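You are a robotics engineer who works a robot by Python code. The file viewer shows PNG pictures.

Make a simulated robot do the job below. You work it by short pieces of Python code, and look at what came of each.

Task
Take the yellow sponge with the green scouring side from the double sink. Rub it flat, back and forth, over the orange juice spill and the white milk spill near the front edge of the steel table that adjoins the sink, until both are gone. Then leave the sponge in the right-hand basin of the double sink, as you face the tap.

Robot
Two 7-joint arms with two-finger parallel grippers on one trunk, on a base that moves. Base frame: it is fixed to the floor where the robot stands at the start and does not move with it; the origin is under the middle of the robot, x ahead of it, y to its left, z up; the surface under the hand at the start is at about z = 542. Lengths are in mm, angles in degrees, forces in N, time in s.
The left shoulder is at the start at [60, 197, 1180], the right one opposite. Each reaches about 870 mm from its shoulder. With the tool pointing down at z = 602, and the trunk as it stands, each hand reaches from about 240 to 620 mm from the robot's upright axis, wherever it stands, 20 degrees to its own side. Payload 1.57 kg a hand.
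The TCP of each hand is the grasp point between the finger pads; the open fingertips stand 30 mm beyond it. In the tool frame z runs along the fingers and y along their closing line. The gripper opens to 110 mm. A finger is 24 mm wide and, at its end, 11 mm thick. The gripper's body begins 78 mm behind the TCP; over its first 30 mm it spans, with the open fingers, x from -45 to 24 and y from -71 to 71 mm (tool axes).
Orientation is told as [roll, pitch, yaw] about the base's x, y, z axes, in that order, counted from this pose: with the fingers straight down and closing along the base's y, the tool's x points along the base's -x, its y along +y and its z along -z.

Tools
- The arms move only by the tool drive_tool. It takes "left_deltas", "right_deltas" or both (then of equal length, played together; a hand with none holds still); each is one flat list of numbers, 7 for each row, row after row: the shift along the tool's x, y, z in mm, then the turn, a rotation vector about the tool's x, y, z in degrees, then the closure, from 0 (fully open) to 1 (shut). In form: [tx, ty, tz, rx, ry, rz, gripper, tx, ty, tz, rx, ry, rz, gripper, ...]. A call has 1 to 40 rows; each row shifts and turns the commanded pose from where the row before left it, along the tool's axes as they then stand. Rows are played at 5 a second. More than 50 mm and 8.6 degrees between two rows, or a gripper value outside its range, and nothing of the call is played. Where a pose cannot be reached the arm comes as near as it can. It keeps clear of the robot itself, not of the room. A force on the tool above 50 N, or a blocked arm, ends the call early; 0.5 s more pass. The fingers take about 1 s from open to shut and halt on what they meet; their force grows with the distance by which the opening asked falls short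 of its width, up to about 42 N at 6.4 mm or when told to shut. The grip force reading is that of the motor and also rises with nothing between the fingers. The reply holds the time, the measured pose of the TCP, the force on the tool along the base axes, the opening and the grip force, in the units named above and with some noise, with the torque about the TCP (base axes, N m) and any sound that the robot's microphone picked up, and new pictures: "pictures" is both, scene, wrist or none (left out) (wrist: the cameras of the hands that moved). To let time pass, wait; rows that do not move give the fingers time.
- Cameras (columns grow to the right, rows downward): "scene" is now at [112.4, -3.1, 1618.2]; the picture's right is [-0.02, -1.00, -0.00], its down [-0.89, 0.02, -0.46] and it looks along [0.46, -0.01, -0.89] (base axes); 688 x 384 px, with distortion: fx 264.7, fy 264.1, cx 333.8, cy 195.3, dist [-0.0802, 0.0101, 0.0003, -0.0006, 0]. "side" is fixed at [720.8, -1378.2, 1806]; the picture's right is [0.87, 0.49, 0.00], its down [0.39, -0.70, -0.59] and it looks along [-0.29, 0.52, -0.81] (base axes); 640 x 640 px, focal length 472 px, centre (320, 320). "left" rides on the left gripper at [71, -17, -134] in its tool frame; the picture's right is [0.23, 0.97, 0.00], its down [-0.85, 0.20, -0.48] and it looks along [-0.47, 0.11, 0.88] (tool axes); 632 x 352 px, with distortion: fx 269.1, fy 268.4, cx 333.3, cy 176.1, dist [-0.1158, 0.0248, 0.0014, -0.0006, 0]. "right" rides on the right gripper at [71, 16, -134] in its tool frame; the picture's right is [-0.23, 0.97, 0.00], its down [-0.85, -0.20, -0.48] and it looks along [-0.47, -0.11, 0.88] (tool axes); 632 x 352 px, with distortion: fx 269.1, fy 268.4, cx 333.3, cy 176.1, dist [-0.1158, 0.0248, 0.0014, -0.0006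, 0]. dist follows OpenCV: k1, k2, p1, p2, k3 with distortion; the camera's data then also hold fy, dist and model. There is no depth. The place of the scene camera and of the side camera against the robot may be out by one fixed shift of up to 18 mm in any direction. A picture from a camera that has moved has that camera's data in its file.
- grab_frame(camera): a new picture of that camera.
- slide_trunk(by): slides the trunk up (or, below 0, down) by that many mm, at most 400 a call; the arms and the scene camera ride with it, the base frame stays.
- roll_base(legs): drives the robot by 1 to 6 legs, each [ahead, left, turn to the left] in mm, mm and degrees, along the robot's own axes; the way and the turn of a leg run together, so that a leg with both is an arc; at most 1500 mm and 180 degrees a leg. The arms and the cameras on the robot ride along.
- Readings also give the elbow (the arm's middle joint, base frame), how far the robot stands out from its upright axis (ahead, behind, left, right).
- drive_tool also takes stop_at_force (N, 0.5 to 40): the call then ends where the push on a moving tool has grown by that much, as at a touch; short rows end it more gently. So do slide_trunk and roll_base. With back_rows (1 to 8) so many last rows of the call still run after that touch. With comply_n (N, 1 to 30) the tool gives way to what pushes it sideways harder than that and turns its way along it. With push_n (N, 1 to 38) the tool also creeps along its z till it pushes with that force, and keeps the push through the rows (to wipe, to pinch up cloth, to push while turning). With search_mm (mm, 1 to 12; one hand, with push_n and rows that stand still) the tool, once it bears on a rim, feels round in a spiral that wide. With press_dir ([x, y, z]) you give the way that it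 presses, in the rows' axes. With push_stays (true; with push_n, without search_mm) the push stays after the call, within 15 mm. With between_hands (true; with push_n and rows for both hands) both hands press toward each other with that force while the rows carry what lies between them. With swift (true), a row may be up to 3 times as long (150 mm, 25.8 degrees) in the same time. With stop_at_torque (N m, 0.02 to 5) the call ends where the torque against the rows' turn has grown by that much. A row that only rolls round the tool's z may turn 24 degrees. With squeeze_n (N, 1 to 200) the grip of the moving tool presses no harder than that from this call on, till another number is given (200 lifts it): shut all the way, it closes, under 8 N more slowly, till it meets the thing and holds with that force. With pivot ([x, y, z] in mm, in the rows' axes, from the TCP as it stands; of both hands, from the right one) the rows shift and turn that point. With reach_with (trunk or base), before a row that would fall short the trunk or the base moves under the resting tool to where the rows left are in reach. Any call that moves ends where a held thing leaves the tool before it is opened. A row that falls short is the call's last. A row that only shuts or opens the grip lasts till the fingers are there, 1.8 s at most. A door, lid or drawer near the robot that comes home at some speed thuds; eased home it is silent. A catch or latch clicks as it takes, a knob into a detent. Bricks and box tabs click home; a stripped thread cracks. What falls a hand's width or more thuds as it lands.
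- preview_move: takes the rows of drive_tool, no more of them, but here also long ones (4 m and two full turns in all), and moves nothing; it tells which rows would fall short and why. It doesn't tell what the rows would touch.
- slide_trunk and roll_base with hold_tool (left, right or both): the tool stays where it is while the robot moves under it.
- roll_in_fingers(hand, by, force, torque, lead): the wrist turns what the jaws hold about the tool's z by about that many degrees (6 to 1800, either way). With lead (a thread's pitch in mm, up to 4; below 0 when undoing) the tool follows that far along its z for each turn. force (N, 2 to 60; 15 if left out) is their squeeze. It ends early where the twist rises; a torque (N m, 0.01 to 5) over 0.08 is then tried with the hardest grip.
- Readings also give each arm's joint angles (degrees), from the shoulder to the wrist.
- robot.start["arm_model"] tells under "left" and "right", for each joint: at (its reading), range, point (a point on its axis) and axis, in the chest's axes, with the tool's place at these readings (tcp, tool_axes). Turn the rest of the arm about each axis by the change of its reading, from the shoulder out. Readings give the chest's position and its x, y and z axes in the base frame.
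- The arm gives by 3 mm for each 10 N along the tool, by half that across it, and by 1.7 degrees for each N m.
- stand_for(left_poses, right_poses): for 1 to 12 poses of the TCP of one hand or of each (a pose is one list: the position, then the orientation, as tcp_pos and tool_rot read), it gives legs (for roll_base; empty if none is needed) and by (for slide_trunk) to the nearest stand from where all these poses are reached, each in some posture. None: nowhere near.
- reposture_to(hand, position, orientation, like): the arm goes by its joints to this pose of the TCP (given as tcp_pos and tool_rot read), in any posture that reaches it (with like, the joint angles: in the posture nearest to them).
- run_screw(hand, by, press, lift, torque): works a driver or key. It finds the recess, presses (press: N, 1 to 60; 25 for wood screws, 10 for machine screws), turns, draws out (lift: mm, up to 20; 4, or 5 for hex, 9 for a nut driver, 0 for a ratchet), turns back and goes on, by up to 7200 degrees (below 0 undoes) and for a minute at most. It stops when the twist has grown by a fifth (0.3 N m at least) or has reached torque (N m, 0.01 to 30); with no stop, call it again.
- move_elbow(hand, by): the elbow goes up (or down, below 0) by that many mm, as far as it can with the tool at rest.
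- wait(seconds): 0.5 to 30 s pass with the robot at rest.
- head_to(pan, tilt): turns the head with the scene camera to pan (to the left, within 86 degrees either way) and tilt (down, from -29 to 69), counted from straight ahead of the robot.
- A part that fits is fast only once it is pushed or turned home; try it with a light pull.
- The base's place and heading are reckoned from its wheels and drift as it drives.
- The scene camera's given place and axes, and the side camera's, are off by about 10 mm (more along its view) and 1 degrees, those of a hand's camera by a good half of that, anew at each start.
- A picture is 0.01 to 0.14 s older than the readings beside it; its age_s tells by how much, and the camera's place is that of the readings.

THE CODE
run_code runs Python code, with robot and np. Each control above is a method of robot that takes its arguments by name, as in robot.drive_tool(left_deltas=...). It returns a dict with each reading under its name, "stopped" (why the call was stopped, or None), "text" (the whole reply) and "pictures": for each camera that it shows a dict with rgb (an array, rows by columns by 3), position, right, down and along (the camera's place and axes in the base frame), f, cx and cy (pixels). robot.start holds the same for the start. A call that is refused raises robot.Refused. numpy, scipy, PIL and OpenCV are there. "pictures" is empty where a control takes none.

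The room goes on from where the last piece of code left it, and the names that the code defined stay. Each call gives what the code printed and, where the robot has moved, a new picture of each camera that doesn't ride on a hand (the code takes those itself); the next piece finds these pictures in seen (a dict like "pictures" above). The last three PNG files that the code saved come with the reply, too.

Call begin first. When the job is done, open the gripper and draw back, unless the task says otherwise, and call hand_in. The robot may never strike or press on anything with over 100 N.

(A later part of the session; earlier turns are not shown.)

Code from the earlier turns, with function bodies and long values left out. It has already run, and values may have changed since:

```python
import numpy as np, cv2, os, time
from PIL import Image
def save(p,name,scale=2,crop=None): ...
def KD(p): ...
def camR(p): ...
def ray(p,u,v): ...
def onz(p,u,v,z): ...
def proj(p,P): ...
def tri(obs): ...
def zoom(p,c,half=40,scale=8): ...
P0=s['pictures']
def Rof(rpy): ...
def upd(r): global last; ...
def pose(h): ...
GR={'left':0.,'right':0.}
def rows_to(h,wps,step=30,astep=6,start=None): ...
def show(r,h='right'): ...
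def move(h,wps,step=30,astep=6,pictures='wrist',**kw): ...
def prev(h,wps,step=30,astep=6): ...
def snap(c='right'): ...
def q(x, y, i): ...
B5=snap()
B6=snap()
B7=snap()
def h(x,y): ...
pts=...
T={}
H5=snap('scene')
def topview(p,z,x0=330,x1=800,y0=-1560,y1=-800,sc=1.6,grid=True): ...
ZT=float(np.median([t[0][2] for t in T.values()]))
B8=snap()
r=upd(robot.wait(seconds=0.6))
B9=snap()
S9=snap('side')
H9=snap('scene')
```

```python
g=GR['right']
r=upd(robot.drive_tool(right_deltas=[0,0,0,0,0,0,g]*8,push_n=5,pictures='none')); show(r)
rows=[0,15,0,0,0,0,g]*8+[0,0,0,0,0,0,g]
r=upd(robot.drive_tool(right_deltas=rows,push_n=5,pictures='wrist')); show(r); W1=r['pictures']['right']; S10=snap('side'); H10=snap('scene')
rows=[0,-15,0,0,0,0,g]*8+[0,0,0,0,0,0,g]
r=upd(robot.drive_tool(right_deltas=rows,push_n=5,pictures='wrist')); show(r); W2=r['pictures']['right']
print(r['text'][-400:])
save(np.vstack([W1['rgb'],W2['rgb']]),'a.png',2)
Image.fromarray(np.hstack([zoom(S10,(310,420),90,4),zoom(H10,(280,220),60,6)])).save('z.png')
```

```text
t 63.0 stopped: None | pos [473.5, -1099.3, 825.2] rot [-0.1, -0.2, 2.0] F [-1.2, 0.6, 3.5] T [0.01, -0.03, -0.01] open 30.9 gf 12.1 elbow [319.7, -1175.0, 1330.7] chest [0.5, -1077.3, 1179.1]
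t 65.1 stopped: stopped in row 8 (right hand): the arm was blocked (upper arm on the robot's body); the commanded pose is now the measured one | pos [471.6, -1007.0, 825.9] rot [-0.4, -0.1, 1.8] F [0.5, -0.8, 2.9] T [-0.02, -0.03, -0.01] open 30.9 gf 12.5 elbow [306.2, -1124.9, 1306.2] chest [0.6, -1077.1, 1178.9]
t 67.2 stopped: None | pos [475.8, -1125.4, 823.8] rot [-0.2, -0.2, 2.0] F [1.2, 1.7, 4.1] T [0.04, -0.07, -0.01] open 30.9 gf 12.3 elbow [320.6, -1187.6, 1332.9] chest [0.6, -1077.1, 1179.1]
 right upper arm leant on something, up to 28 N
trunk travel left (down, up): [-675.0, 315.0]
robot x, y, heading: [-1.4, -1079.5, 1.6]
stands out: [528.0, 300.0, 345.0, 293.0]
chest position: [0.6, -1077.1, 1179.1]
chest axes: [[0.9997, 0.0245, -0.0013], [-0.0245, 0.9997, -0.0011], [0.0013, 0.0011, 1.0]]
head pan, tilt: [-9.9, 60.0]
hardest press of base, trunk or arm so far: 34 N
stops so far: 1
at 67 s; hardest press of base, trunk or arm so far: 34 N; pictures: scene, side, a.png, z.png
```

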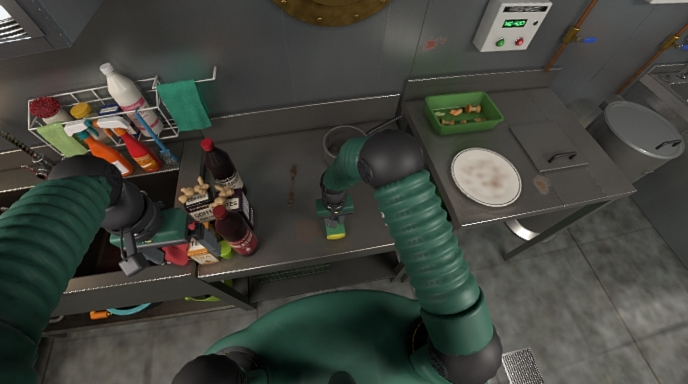

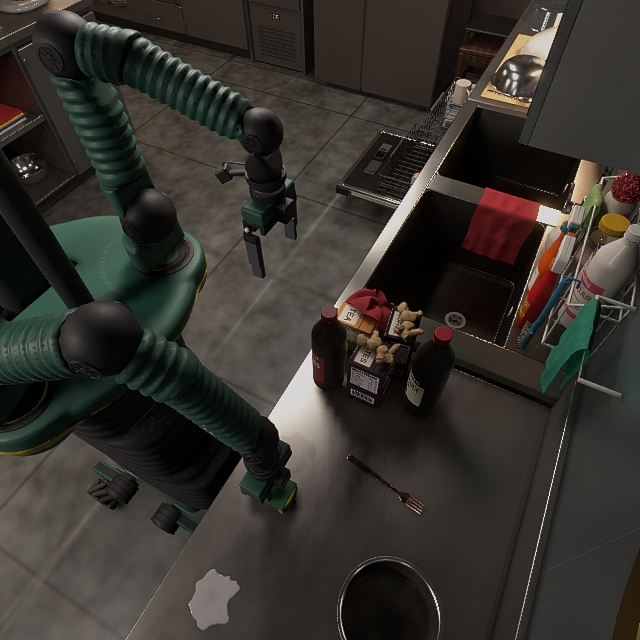

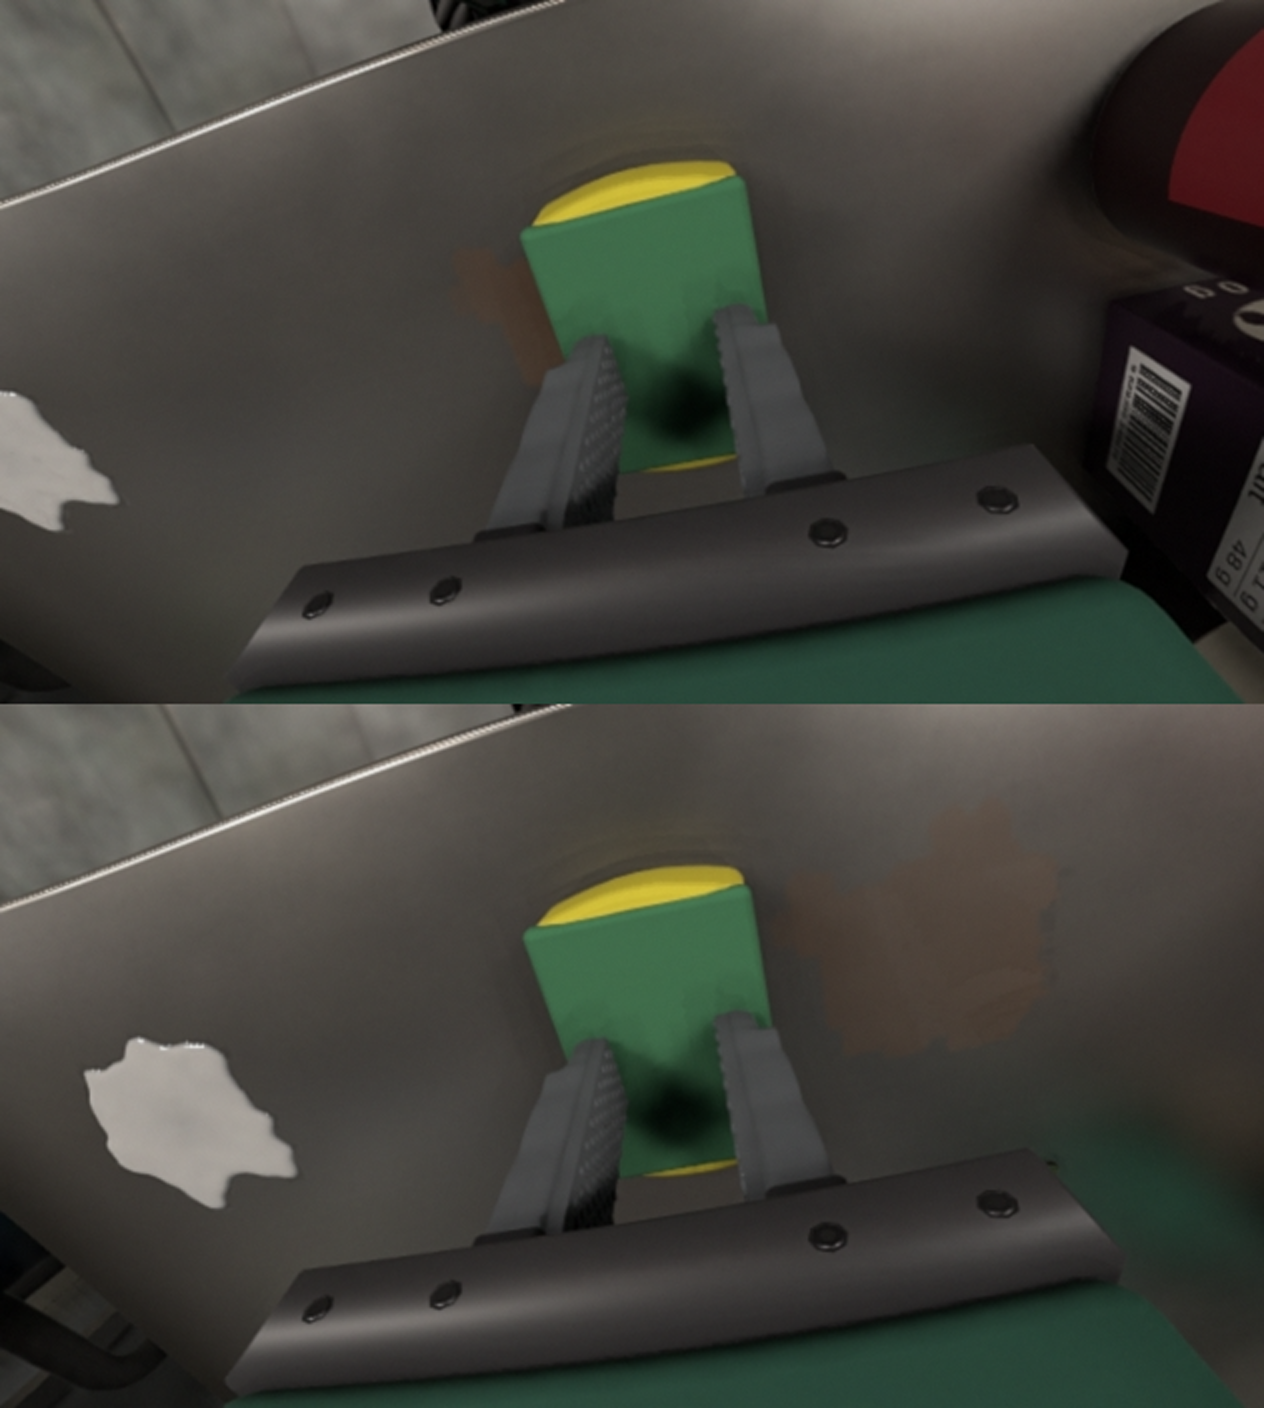

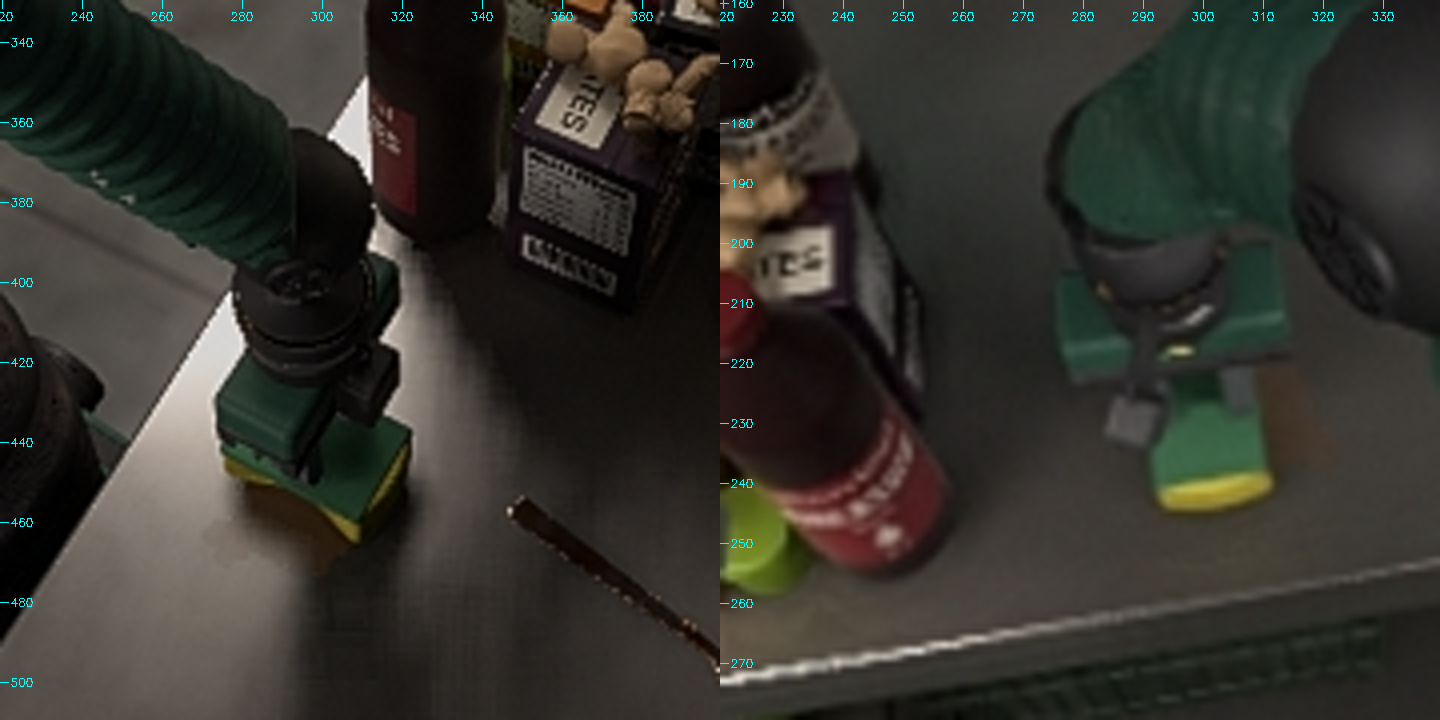

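```python
print(r['text'])
r=move('right',[((475,-1140,870),(0,0,2))],step=10); print(r['text'])
prev('right',[((473,-1100,824),(0,0,2)),((470,-970,824),(0,0,2))],step=15)
```

```text
time: 67.2
left_tcp_pos: [300.5, -798.4, 1151.0]
left_tool_rot: [-0.2, -0.4, 1.4]
left_contact_force: [-0.3, 0.0, 0.5]
left_ft_torque: [-0.01, 0.01, -0.01]
left_opening: 110.2
left_grip_force: 0.1
left_joint angles: [2.8, -14.1, -12.1, 128.2, -3.0, 65.2, -13.4]
left_elbow: [11.0, -877.6, 1490.4]
right_tcp_pos: [475.8, -1125.4, 823.8]
right_tool_rot: [-0.2, -0.2, 2.0]
right_contact_force: [1.2, 1.7, 4.1]
right_ft_torque: [0.04, -0.07, -0.01]
right_opening: 30.9
right_grip_force: 12.3
right_joint angles: [-16.5, 54.1, 2.7, 100.9, -5.4, 24.9, 22.3]
right_elbow: [320.6, -1187.6, 1332.9]
right joints allow a turn about the tool's z of: [70.0, -240.0]
the right upper arm leant on something, up to 28 N
trunk travel left (down, up): [-675.0, 315.0]
robot x, y, heading: [-1.4, -1079.5, 1.6]
stands out: [528.0, 300.0, 345.0, 293.0]
chest position: [0.6, -1077.1, 1179.1]
chest axes: [[0.9997, 0.0245, -0.0013], [-0.0245, 0.9997, -0.0011], [0.0013, 0.0011, 1.0]]
head pan, tilt: [-9.9, 60.0]
hardest press of base, trunk or arm so far: 34 N
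stops so far: 1
t 68.6 stopped: None | pos [474.1, -1141.5, 868.9] rot [-0.2, -0.1, 1.8] F [0.1, -0.4, 0.0] T [0.0, -0.03, 0.02] open 30.6 gf 11.1 elbow [300.8, -1206.6, 1367.4] chest [0.8, -1077.7, 1179.0]
time: 68.6
left_tcp_pos: [300.6, -799.0, 1151.2]
left_tool_rot: [-0.2, -0.4, 1.4]
left_contact_force: [0.1, 0.1, -0.1]
left_ft_torque: [0.02, -0.01, -0.03]
left_opening: 110.2
left_grip_force: 0.1
left_joint angles: [2.8, -14.1, -12.1, 128.2, -3.0, 65.3, -13.4]
left_elbow: [11.4, -877.2, 1493.2]
right_tcp_pos: [474.1, -1141.5, 868.9]
right_tool_rot: [-0.2, -0.1, 1.8]
right_contact_force: [0.1, -0.4, 0.0]
right_ft_torque: [0.0, -0.03, 0.02]
right_opening: 30.6
right_grip_force: 11.1
right_joint angles: [-14.3, 46.4, 3.1, 104.8, -5.2, 28.8, 20.5]
right_elbow: [300.8, -1206.6, 1367.4]
right joints allow a turn about the tool's z of: [80.0, -240.0]
trunk travel left (down, up): [-675.0, 315.0]
robot x, y, heading: [-1.4, -1079.5, 1.6]
stands out: [526.0, 300.0, 344.0, 293.0]
chest position: [0.8, -1077.7, 1179.0]
chest axes: [[0.9997, 0.0245, -0.0015], [-0.0245, 0.9997, -0.0006], [0.0015, 0.0006, 1.0]]
head pan, tilt: [-9.9, 60.0]
hardest press of base, trunk or arm so far: 34 N
stops so far: 1
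every row is in reach
at 69 s; hardest press of base, trunk or arm so far: 34 N; pictures: scene, side
```

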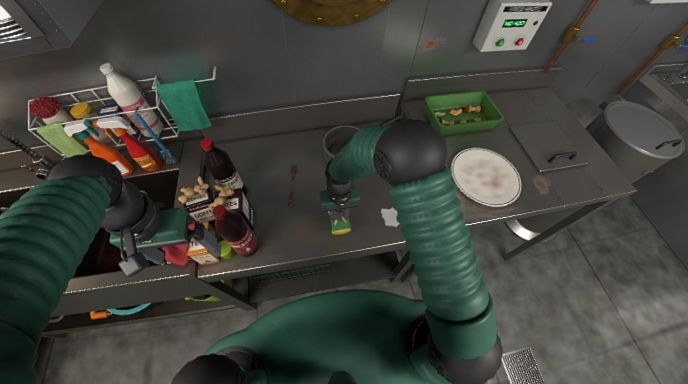

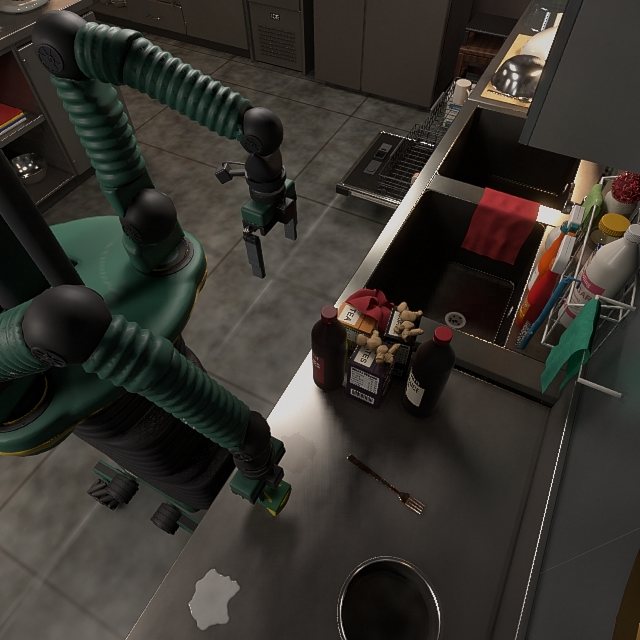

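```python
move('right',[((473,-1130,900),(0,0,2))],step=15)
r=upd(robot.slide_trunk(by=-130,hold_tool='both')); show(r); show(r,'left'); print(r['right_joint angles'],r['left_joint angles'])
if not r['stopped']:
    r=upd(robot.roll_base(legs=[[0,170,0]],hold_tool='right')); print(r['text'])
B10=snap(); save(B10,'a.png',2)
Image.fromarray(topview(B10,781)).save('t.png')
```

```text
t 69.7 stopped: None | pos [473.0, -1130.2, 899.5] rot [0.4, 0.3, 1.9] F [0.5, -1.0, -0.4] T [-0.02, -0.02, -0.02] open 30.6 gf 11.0 elbow [291.3, -1209.6, 1386.5] chest [0.8, -1077.5, 1179.0]
t 72.3 stopped: None | pos [472.6, -1130.7, 899.9] rot [0.4, 0.3, 1.9] F [0.4, -0.5, 0.0] T [-0.02, 0.02, -0.03] open 30.6 gf 11.2 elbow [227.0, -1228.3, 1310.1] chest [-0.5, -1078.9, 1049.7]
t 72.3 stopped: None | pos [300.6, -798.8, 1149.9] rot [-0.2, -0.4, 1.4] F [0.0, 0.7, -0.6] T [0.01, 0.02, -0.03] open 110.2 gf 0.0 elbow [-2.8, -878.5, 1356.8] chest [-0.5, -1078.9, 1049.7]
[-13.2, 26.7, 5.8, 102.5, -2.9, 51.1, 19.7] [2.7, -16.5, -10.7, 106.0, -2.9, 89.9, -13.0]
time: 76.5
left_tcp_pos: [299.9, -635.0, 1149.1]
left_tool_rot: [-0.1, -0.4, 1.4]
left_contact_force: [-0.3, 0.5, -0.4]
left_ft_torque: [-0.02, 0.03, 0.0]
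left_opening: 110.2
left_grip_force: 0.0
left_joint angles: [2.7, -16.5, -10.7, 106.2, -2.9, 89.7, -13.0]
left_elbow: [-4.5, -711.9, 1358.2]
right_tcp_pos: [475.2, -1134.9, 899.1]
right_tool_rot: [0.4, 0.3, 2.0]
right_contact_force: [-0.7, 0.2, 0.0]
right_ft_torque: [-0.01, 0.01, 0.01]
right_opening: 30.6
right_grip_force: 11.4
right_joint angles: [6.6, 23.8, 1.8, 107.3, -0.5, 49.3, -5.2]
right_elbow: [219.2, -1122.3, 1318.9]
trunk travel left (down, up): [-545.0, 445.0]
robot x, y, heading: [-1.0, -915.6, 1.5]
stands out: [520.0, 300.0, 343.0, 291.0]
chest position: [-2.6, -913.6, 1050.0]
chest axes: [[0.9997, 0.025, -0.0015], [-0.025, 0.9997, 0.0006], [0.0016, -0.0005, 1.0]]
head pan, tilt: [-9.9, 60.0]
hardest press of base, trunk or arm so far: 34 N
stops so far: 1
at 76 s; hardest press of base, trunk or arm so far: 34 N; pictures: scene, side, a.png, t.png
```

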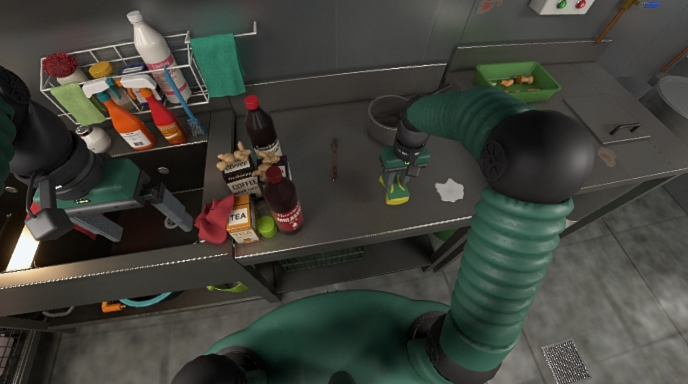

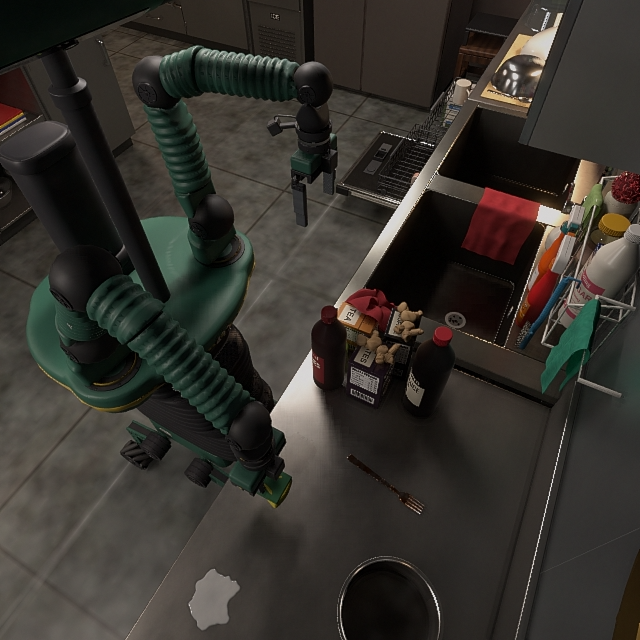

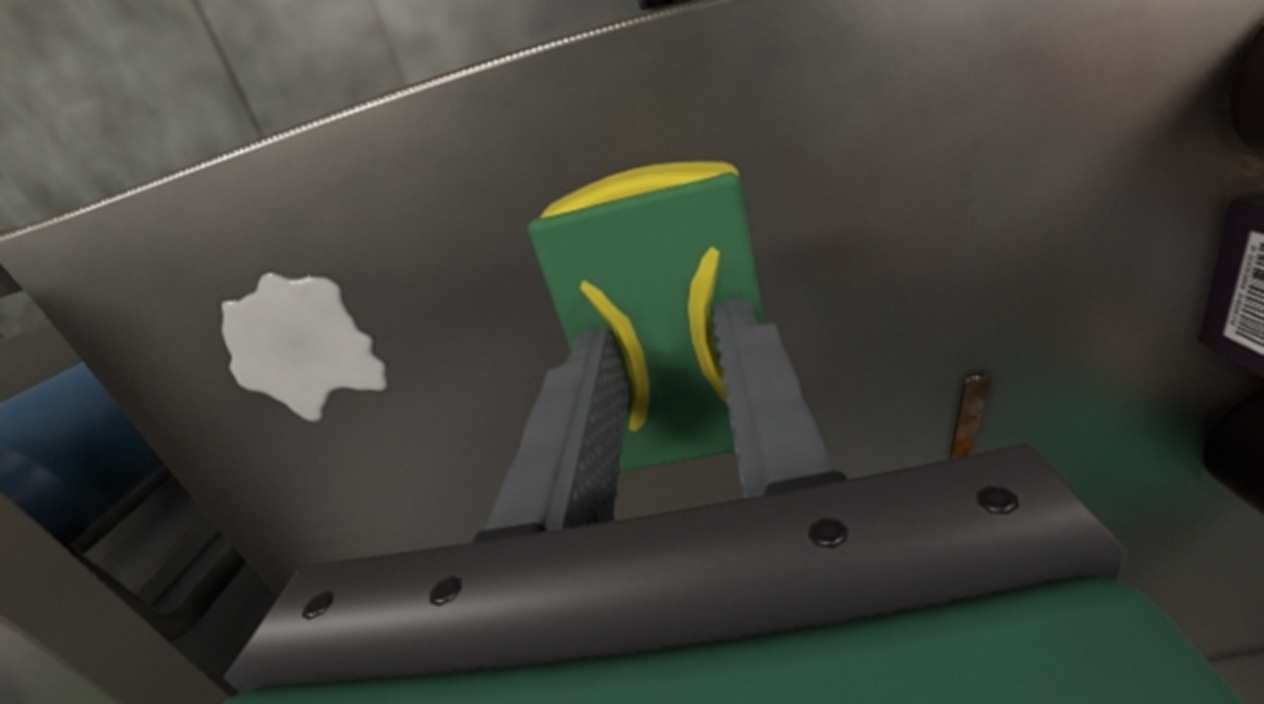

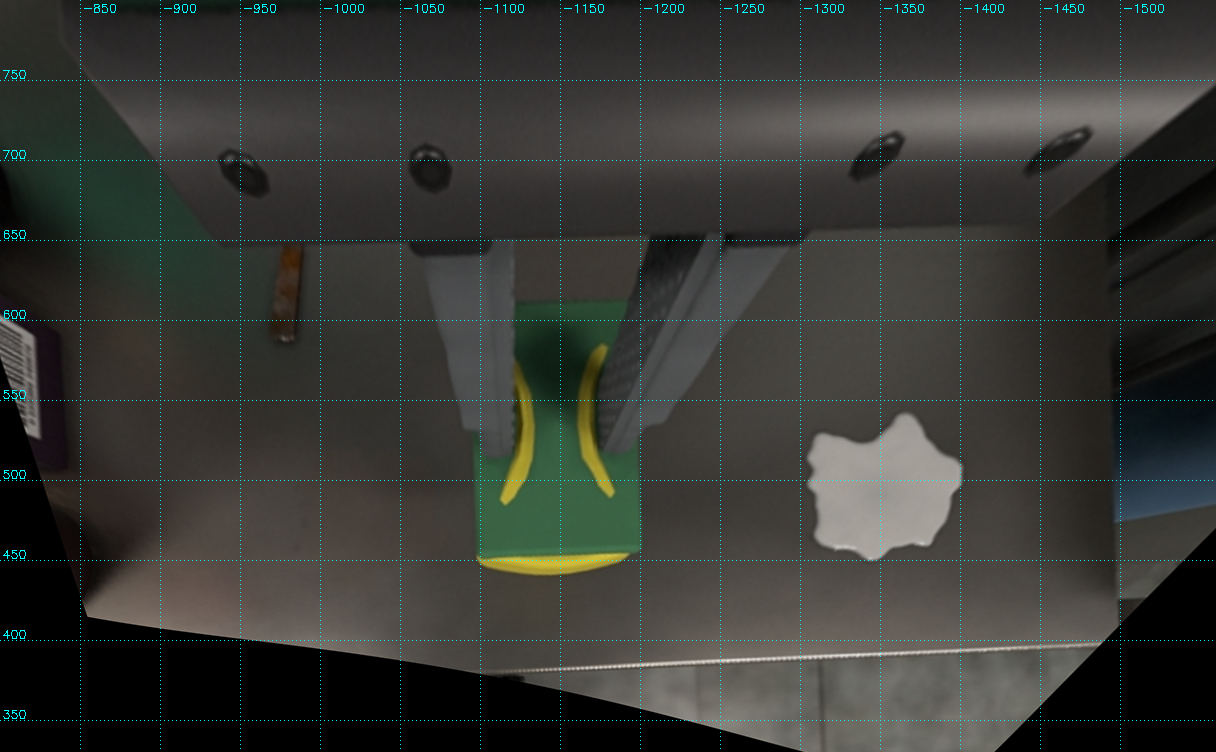

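```python
def touchdown(x,y,yaw=2):
    move('right',[((x,y,842),(0,0,yaw))],step=12,pictures='none')
    r=upd(robot.drive_tool(right_deltas=[0,0,1.2,0,0,0,GR['right']]*18,stop_at_force=3,pictures='none')); show(r); return r
def rub(xy,step=18,push=5):
    p,R=pose('right'); rows=[]; p=p[:2].copy()
    for w in xy:
        w=np.array(w,float); n=max(1,int(np.ceil(np.linalg.norm(w-p)/step)))
        d=R.T@np.append((w-p)/n,0)
        rows+=[float(d[0]),float(d[1]),0,0,0,0,GR['right']]*n+[0,0,0,0,0,0,GR['right']]; p=w
    r=upd(robot.drive_tool(right_deltas=rows,push_n=push,pictures='wrist')); show(r)
    print([l for l in r['text'].split('\n') if 'leant' in l or 'hardest' in l or 'right_joint' in l or 'sound' in l]); return r
touchdown(472,-1095)
r=rub([(472,-1095),(470,-980),(472,-1095)],step=15); W3=r['pictures']['right']
if not r['stopped']:
    r=rub([(457,-1095),(455,-980),(460,-1095),(487,-1095),(485,-980),(485,-1095)],step=18); W4=r['pictures']['right']
    save(np.vstack([W3['rgb'],W4['rgb']]),'a.png',2)
```

```text
t 78.1 stopped: None | pos [470.8, -1095.3, 844.3] rot [0.1, -0.2, 2.0] F [-0.3, -0.8, 0.3] T [0.02, 0.03, 0.02] open 30.6 gf 11.5 elbow [244.3, -1107.1, 1304.0] chest [-2.7, -913.1, 1049.6]
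t 81.8 stopped: stopped in row 16 (right hand): the force on the tool changed by as much as was asked; the commanded pose now lies on the row's line, as far along as the tool got | pos [470.9, -1095.5, 828.1] rot [0.2, -0.2, 2.0] F [0.2, -0.3, 1.0] T [-0.03, -0.01, 0.02] open 30.7 gf 11.5 elbow [252.6, -1108.3, 1297.1] chest [-2.8, -913.1, 1049.6]
t 86.1 stopped: None | pos [471.7, -1093.5, 824.4] rot [0.2, 0.0, 1.9] F [0.4, 1.8, 3.7] T [0.06, 0.02, 0.0] open 30.7 gf 12.0 elbow [254.6, -1104.5, 1295.1] chest [-3.1, -912.8, 1049.6]
['right_joint angles: [1.1, 32.2, 2.0, 110.9, -1.4, 36.9, 1.2]', 'hardest press of base, trunk or arm so far: 34 N']
t 94.0 stopped: None | pos [486.2, -1093.5, 821.8] rot [0.2, 0.0, 1.9] F [0.1, 2.2, 5.1] T [0.08, -0.03, 0.0] open 30.7 gf 12.6 elbow [264.0, -1104.9, 1286.7] chest [-3.2, -912.4, 1049.2]
['right_joint angles: [1.1, 34.3, 1.8, 107.2, -1.2, 38.4, 0.9]', 'hardest press of base, trunk or arm so far: 34 N']
at 94 s; hardest press of base, trunk or arm so far: 34 N; pictures: scene, side, a.png
```

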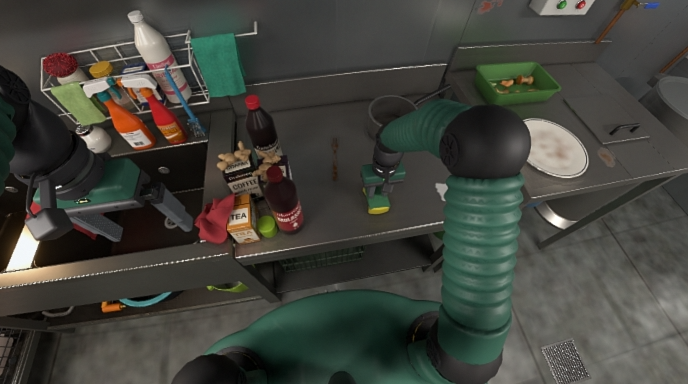

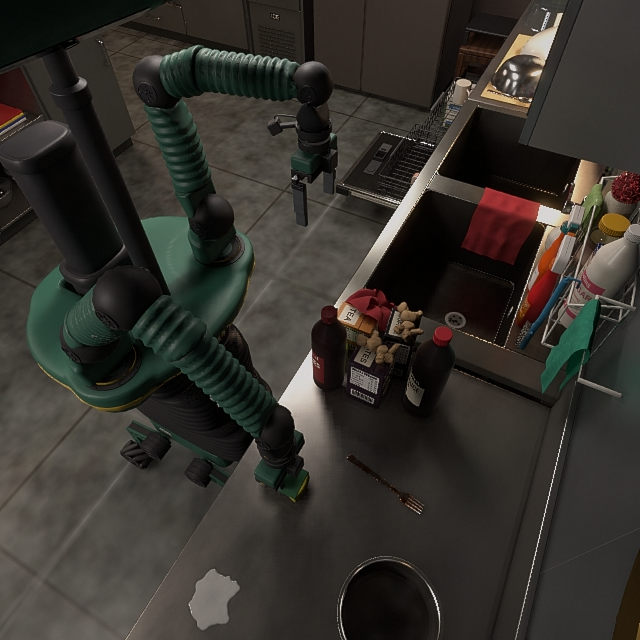

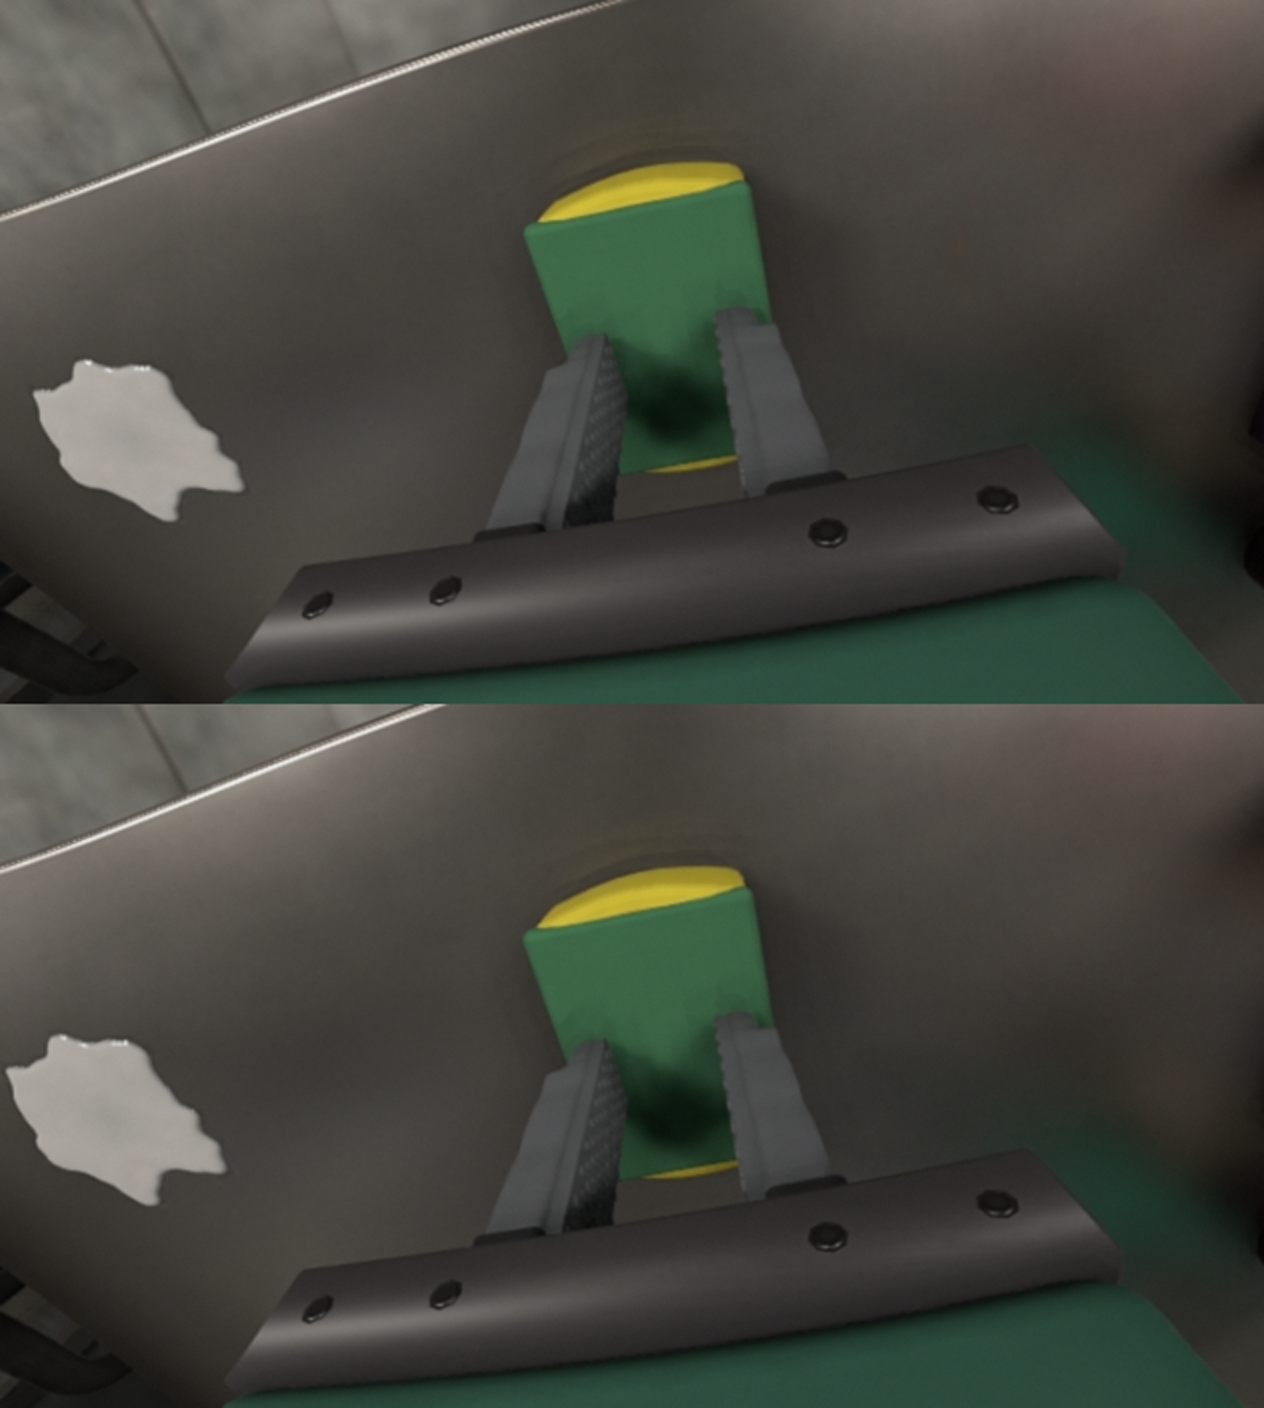

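```python
r=rub([(478,-1105),(476,-972),(466,-1105),(464,-972),(472,-1105)],step=20)
move('right',[((472,-1110,900),(0,0,2))],step=12,pictures='none')
B11=snap()
r=upd(robot.roll_base(legs=[[0,-240,0]])); show(r); print(r['robot x, y, heading'])
move('right',[((485,-1260,890),(0,0,2))],step=15,pictures='none')
B12=snap()
save(np.vstack([B11['rgb'],B12['rgb']]),'a.png',2)
Image.fromarray(topview(B12,781)).save('t.png')
```

```text
t 101.1 stopped: None | pos [472.0, -1104.9, 824.4] rot [0.3, 0.0, 1.9] F [-0.4, 2.1, 4.1] T [0.07, 0.03, 0.0] open 30.7 gf 11.9 elbow [257.2, -1109.7, 1293.3] chest [-3.2, -912.8, 1049.1]
['right_joint angles: [2.5, 32.3, 1.6, 111.0, -0.9, 36.7, -0.9]', 'hardest press of base, trunk or arm so far: 34 N']
t 102.8 stopped: None | pos [471.7, -1110.6, 896.6] rot [-0.5, 0.0, 1.9] F [0.2, -0.3, 0.2] T [-0.03, -0.04, -0.01] open 30.4 gf 11.4 elbow [218.0, -1110.3, 1321.8] chest [-3.1, -913.7, 1048.9]
t 105.2 stopped: None | pos [481.9, -1343.0, 895.6] rot [-0.1, 0.1, 2.4] F [-0.5, -0.4, -1.1] T [0.04, 0.03, 0.01] open 30.4 gf 11.4 elbow [225.8, -1341.5, 1319.7] chest [6.6, -1153.0, 1049.8]
[3.9, -1144.1, 2.4]
t 107.0 stopped: None | pos [483.3, -1253.6, 889.7] rot [-0.3, 0.0, 2.0] F [0.5, -0.6, 0.1] T [0.01, 0.01, -0.03] open 30.4 gf 11.4 elbow [235.4, -1312.1, 1314.8] chest [5.1, -1144.8, 1049.1]
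at 107 s; hardest press of base, trunk or arm so far: 34 N; pictures: scene, side, a.png, t.png
```

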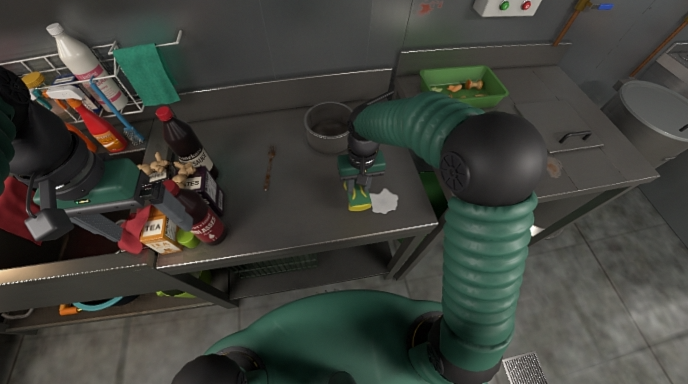

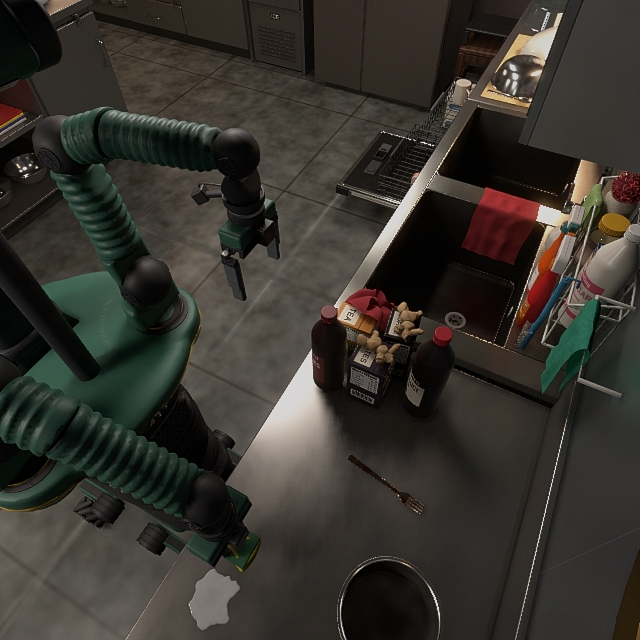

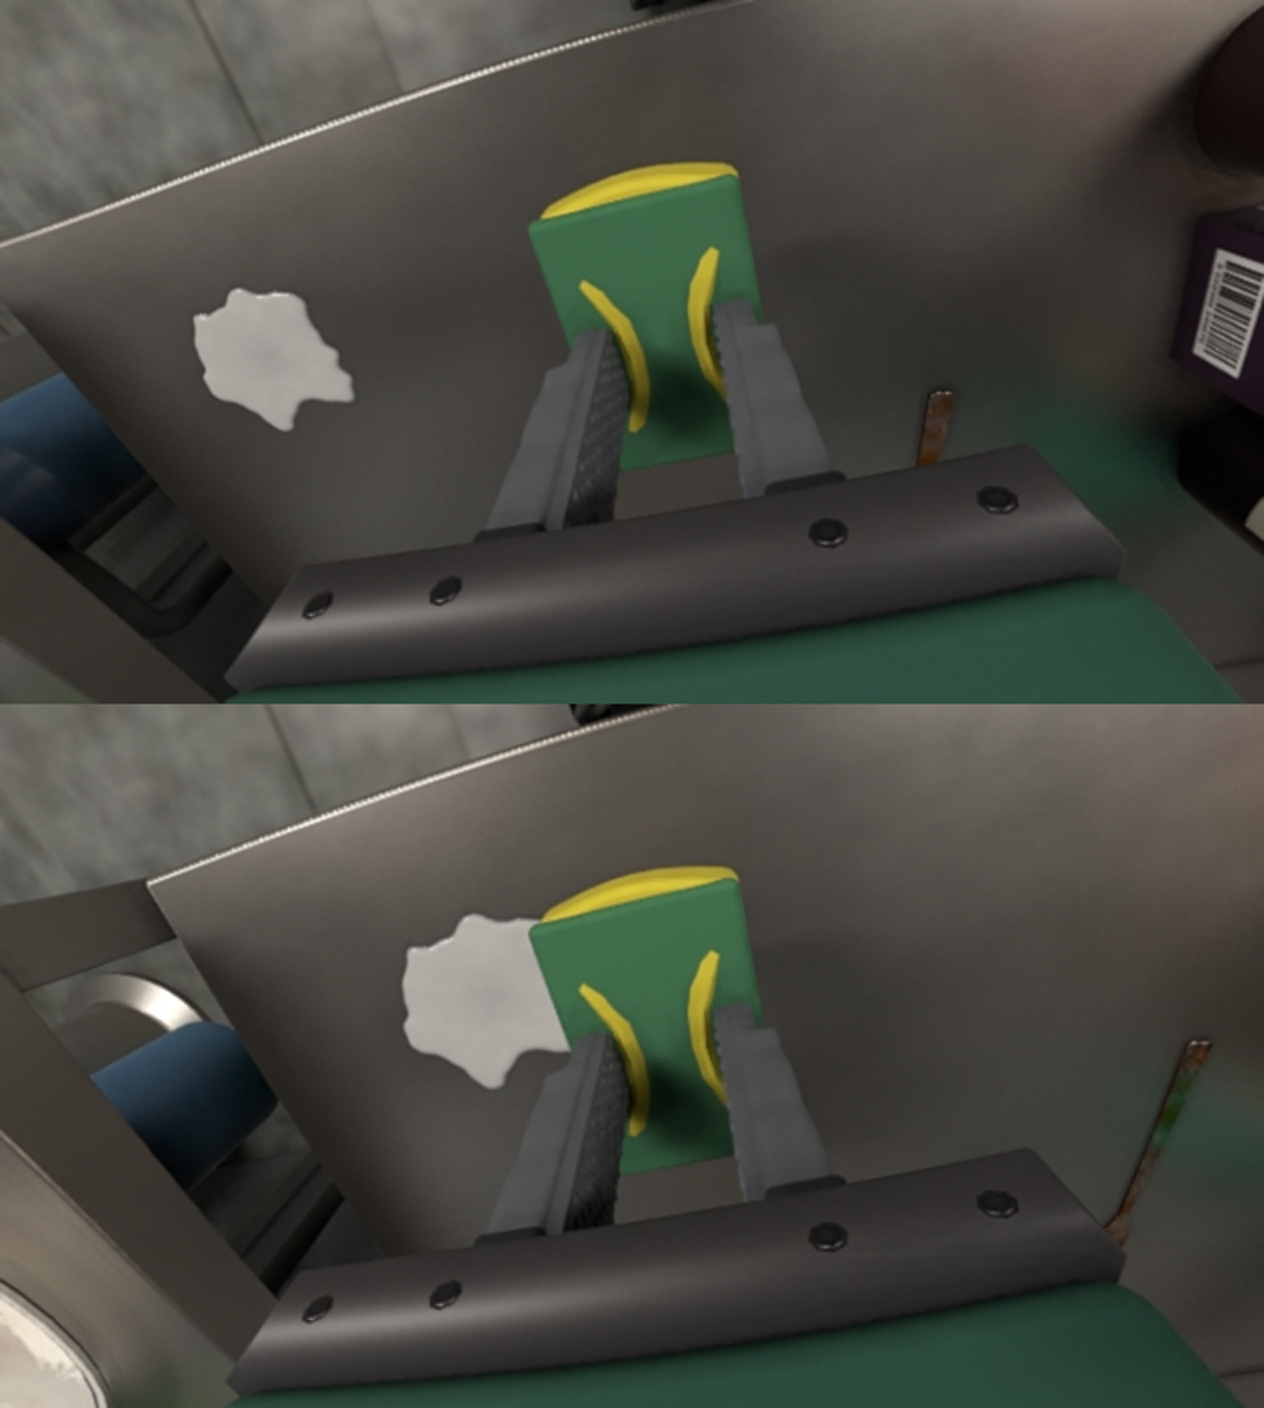

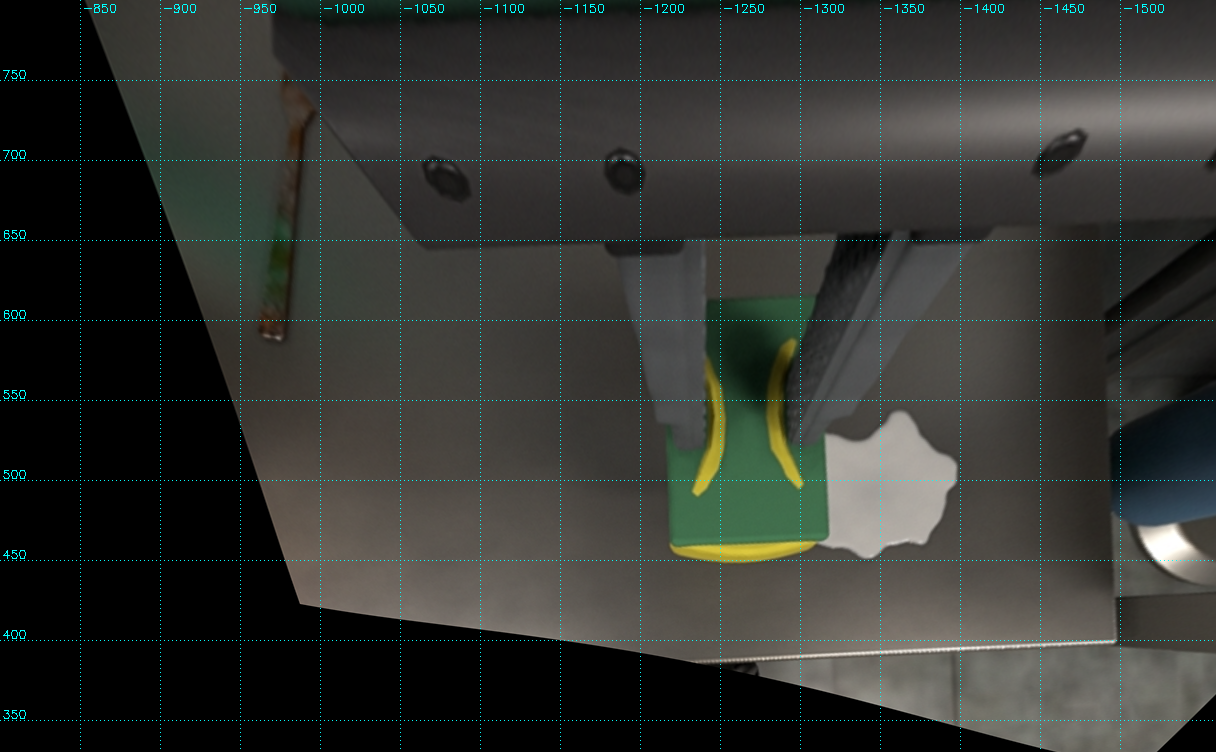

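```python
touchdown(489,-1275)
r=rub([(489,-1275),(489,-1275),(491,-1415),(489,-1270)],step=14); W5=r['pictures']['right']
if not r['stopped']:
    r=rub([(475,-1275),(477,-1415),(490,-1415),(504,-1415),(502,-1265)],step=16); W6=r['pictures']['right']
    save(np.vstack([W5['rgb'],W6['rgb']]),'a.png',2)
```

```text
t 108.6 stopped: None | pos [488.9, -1276.0, 842.7] rot [-0.2, 0.0, 2.0] F [0.6, -1.2, 0.2] T [0.0, -0.01, 0.0] open 30.4 gf 11.4 elbow [263.1, -1314.1, 1298.7] chest [6.3, -1146.2, 1050.3]
t 112.2 stopped: stopped in row 16 (right hand): the force on the tool changed by as much as was asked; the commanded pose now lies on the row's line, as far along as the tool got | pos [490.2, -1277.3, 828.1] rot [-0.2, -0.1, 2.0] F [-0.6, -0.3, 1.6] T [0.01, -0.01, 0.01] open 30.5 gf 11.5 elbow [269.4, -1312.9, 1292.4] chest [6.1, -1146.0, 1050.3]
t 118.2 stopped: None | pos [487.6, -1270.6, 823.7] rot [-0.2, -0.1, 2.0] F [0.9, -1.5, 5.0] T [-0.08, -0.05, 0.0] open 30.4 gf 12.1 elbow [269.7, -1312.2, 1290.0] chest [5.9, -1146.4, 1050.3]
['right_joint angles: [-6.0, 33.7, 2.1, 108.0, -2.2, 38.2, 9.5]', 'hardest press of base, trunk or arm so far: 34 N']
t 123.9 stopped: None | pos [503.2, -1264.6, 824.2] rot [-0.2, -0.1, 2.0] F [-0.7, -2.4, 4.7] T [-0.06, -0.06, -0.01] open 30.4 gf 11.9 elbow [279.1, -1307.3, 1279.4] chest [5.8, -1146.2, 1050.3]
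['right_joint angles: [-6.7, 35.7, 1.8, 104.2, -2.0, 40.1, 9.7]', 'hardest press of base, trunk or arm so far: 34 N']
at 124 s; hardest press of base, trunk or arm so far: 34 N; pictures: scene, side, a.png
```

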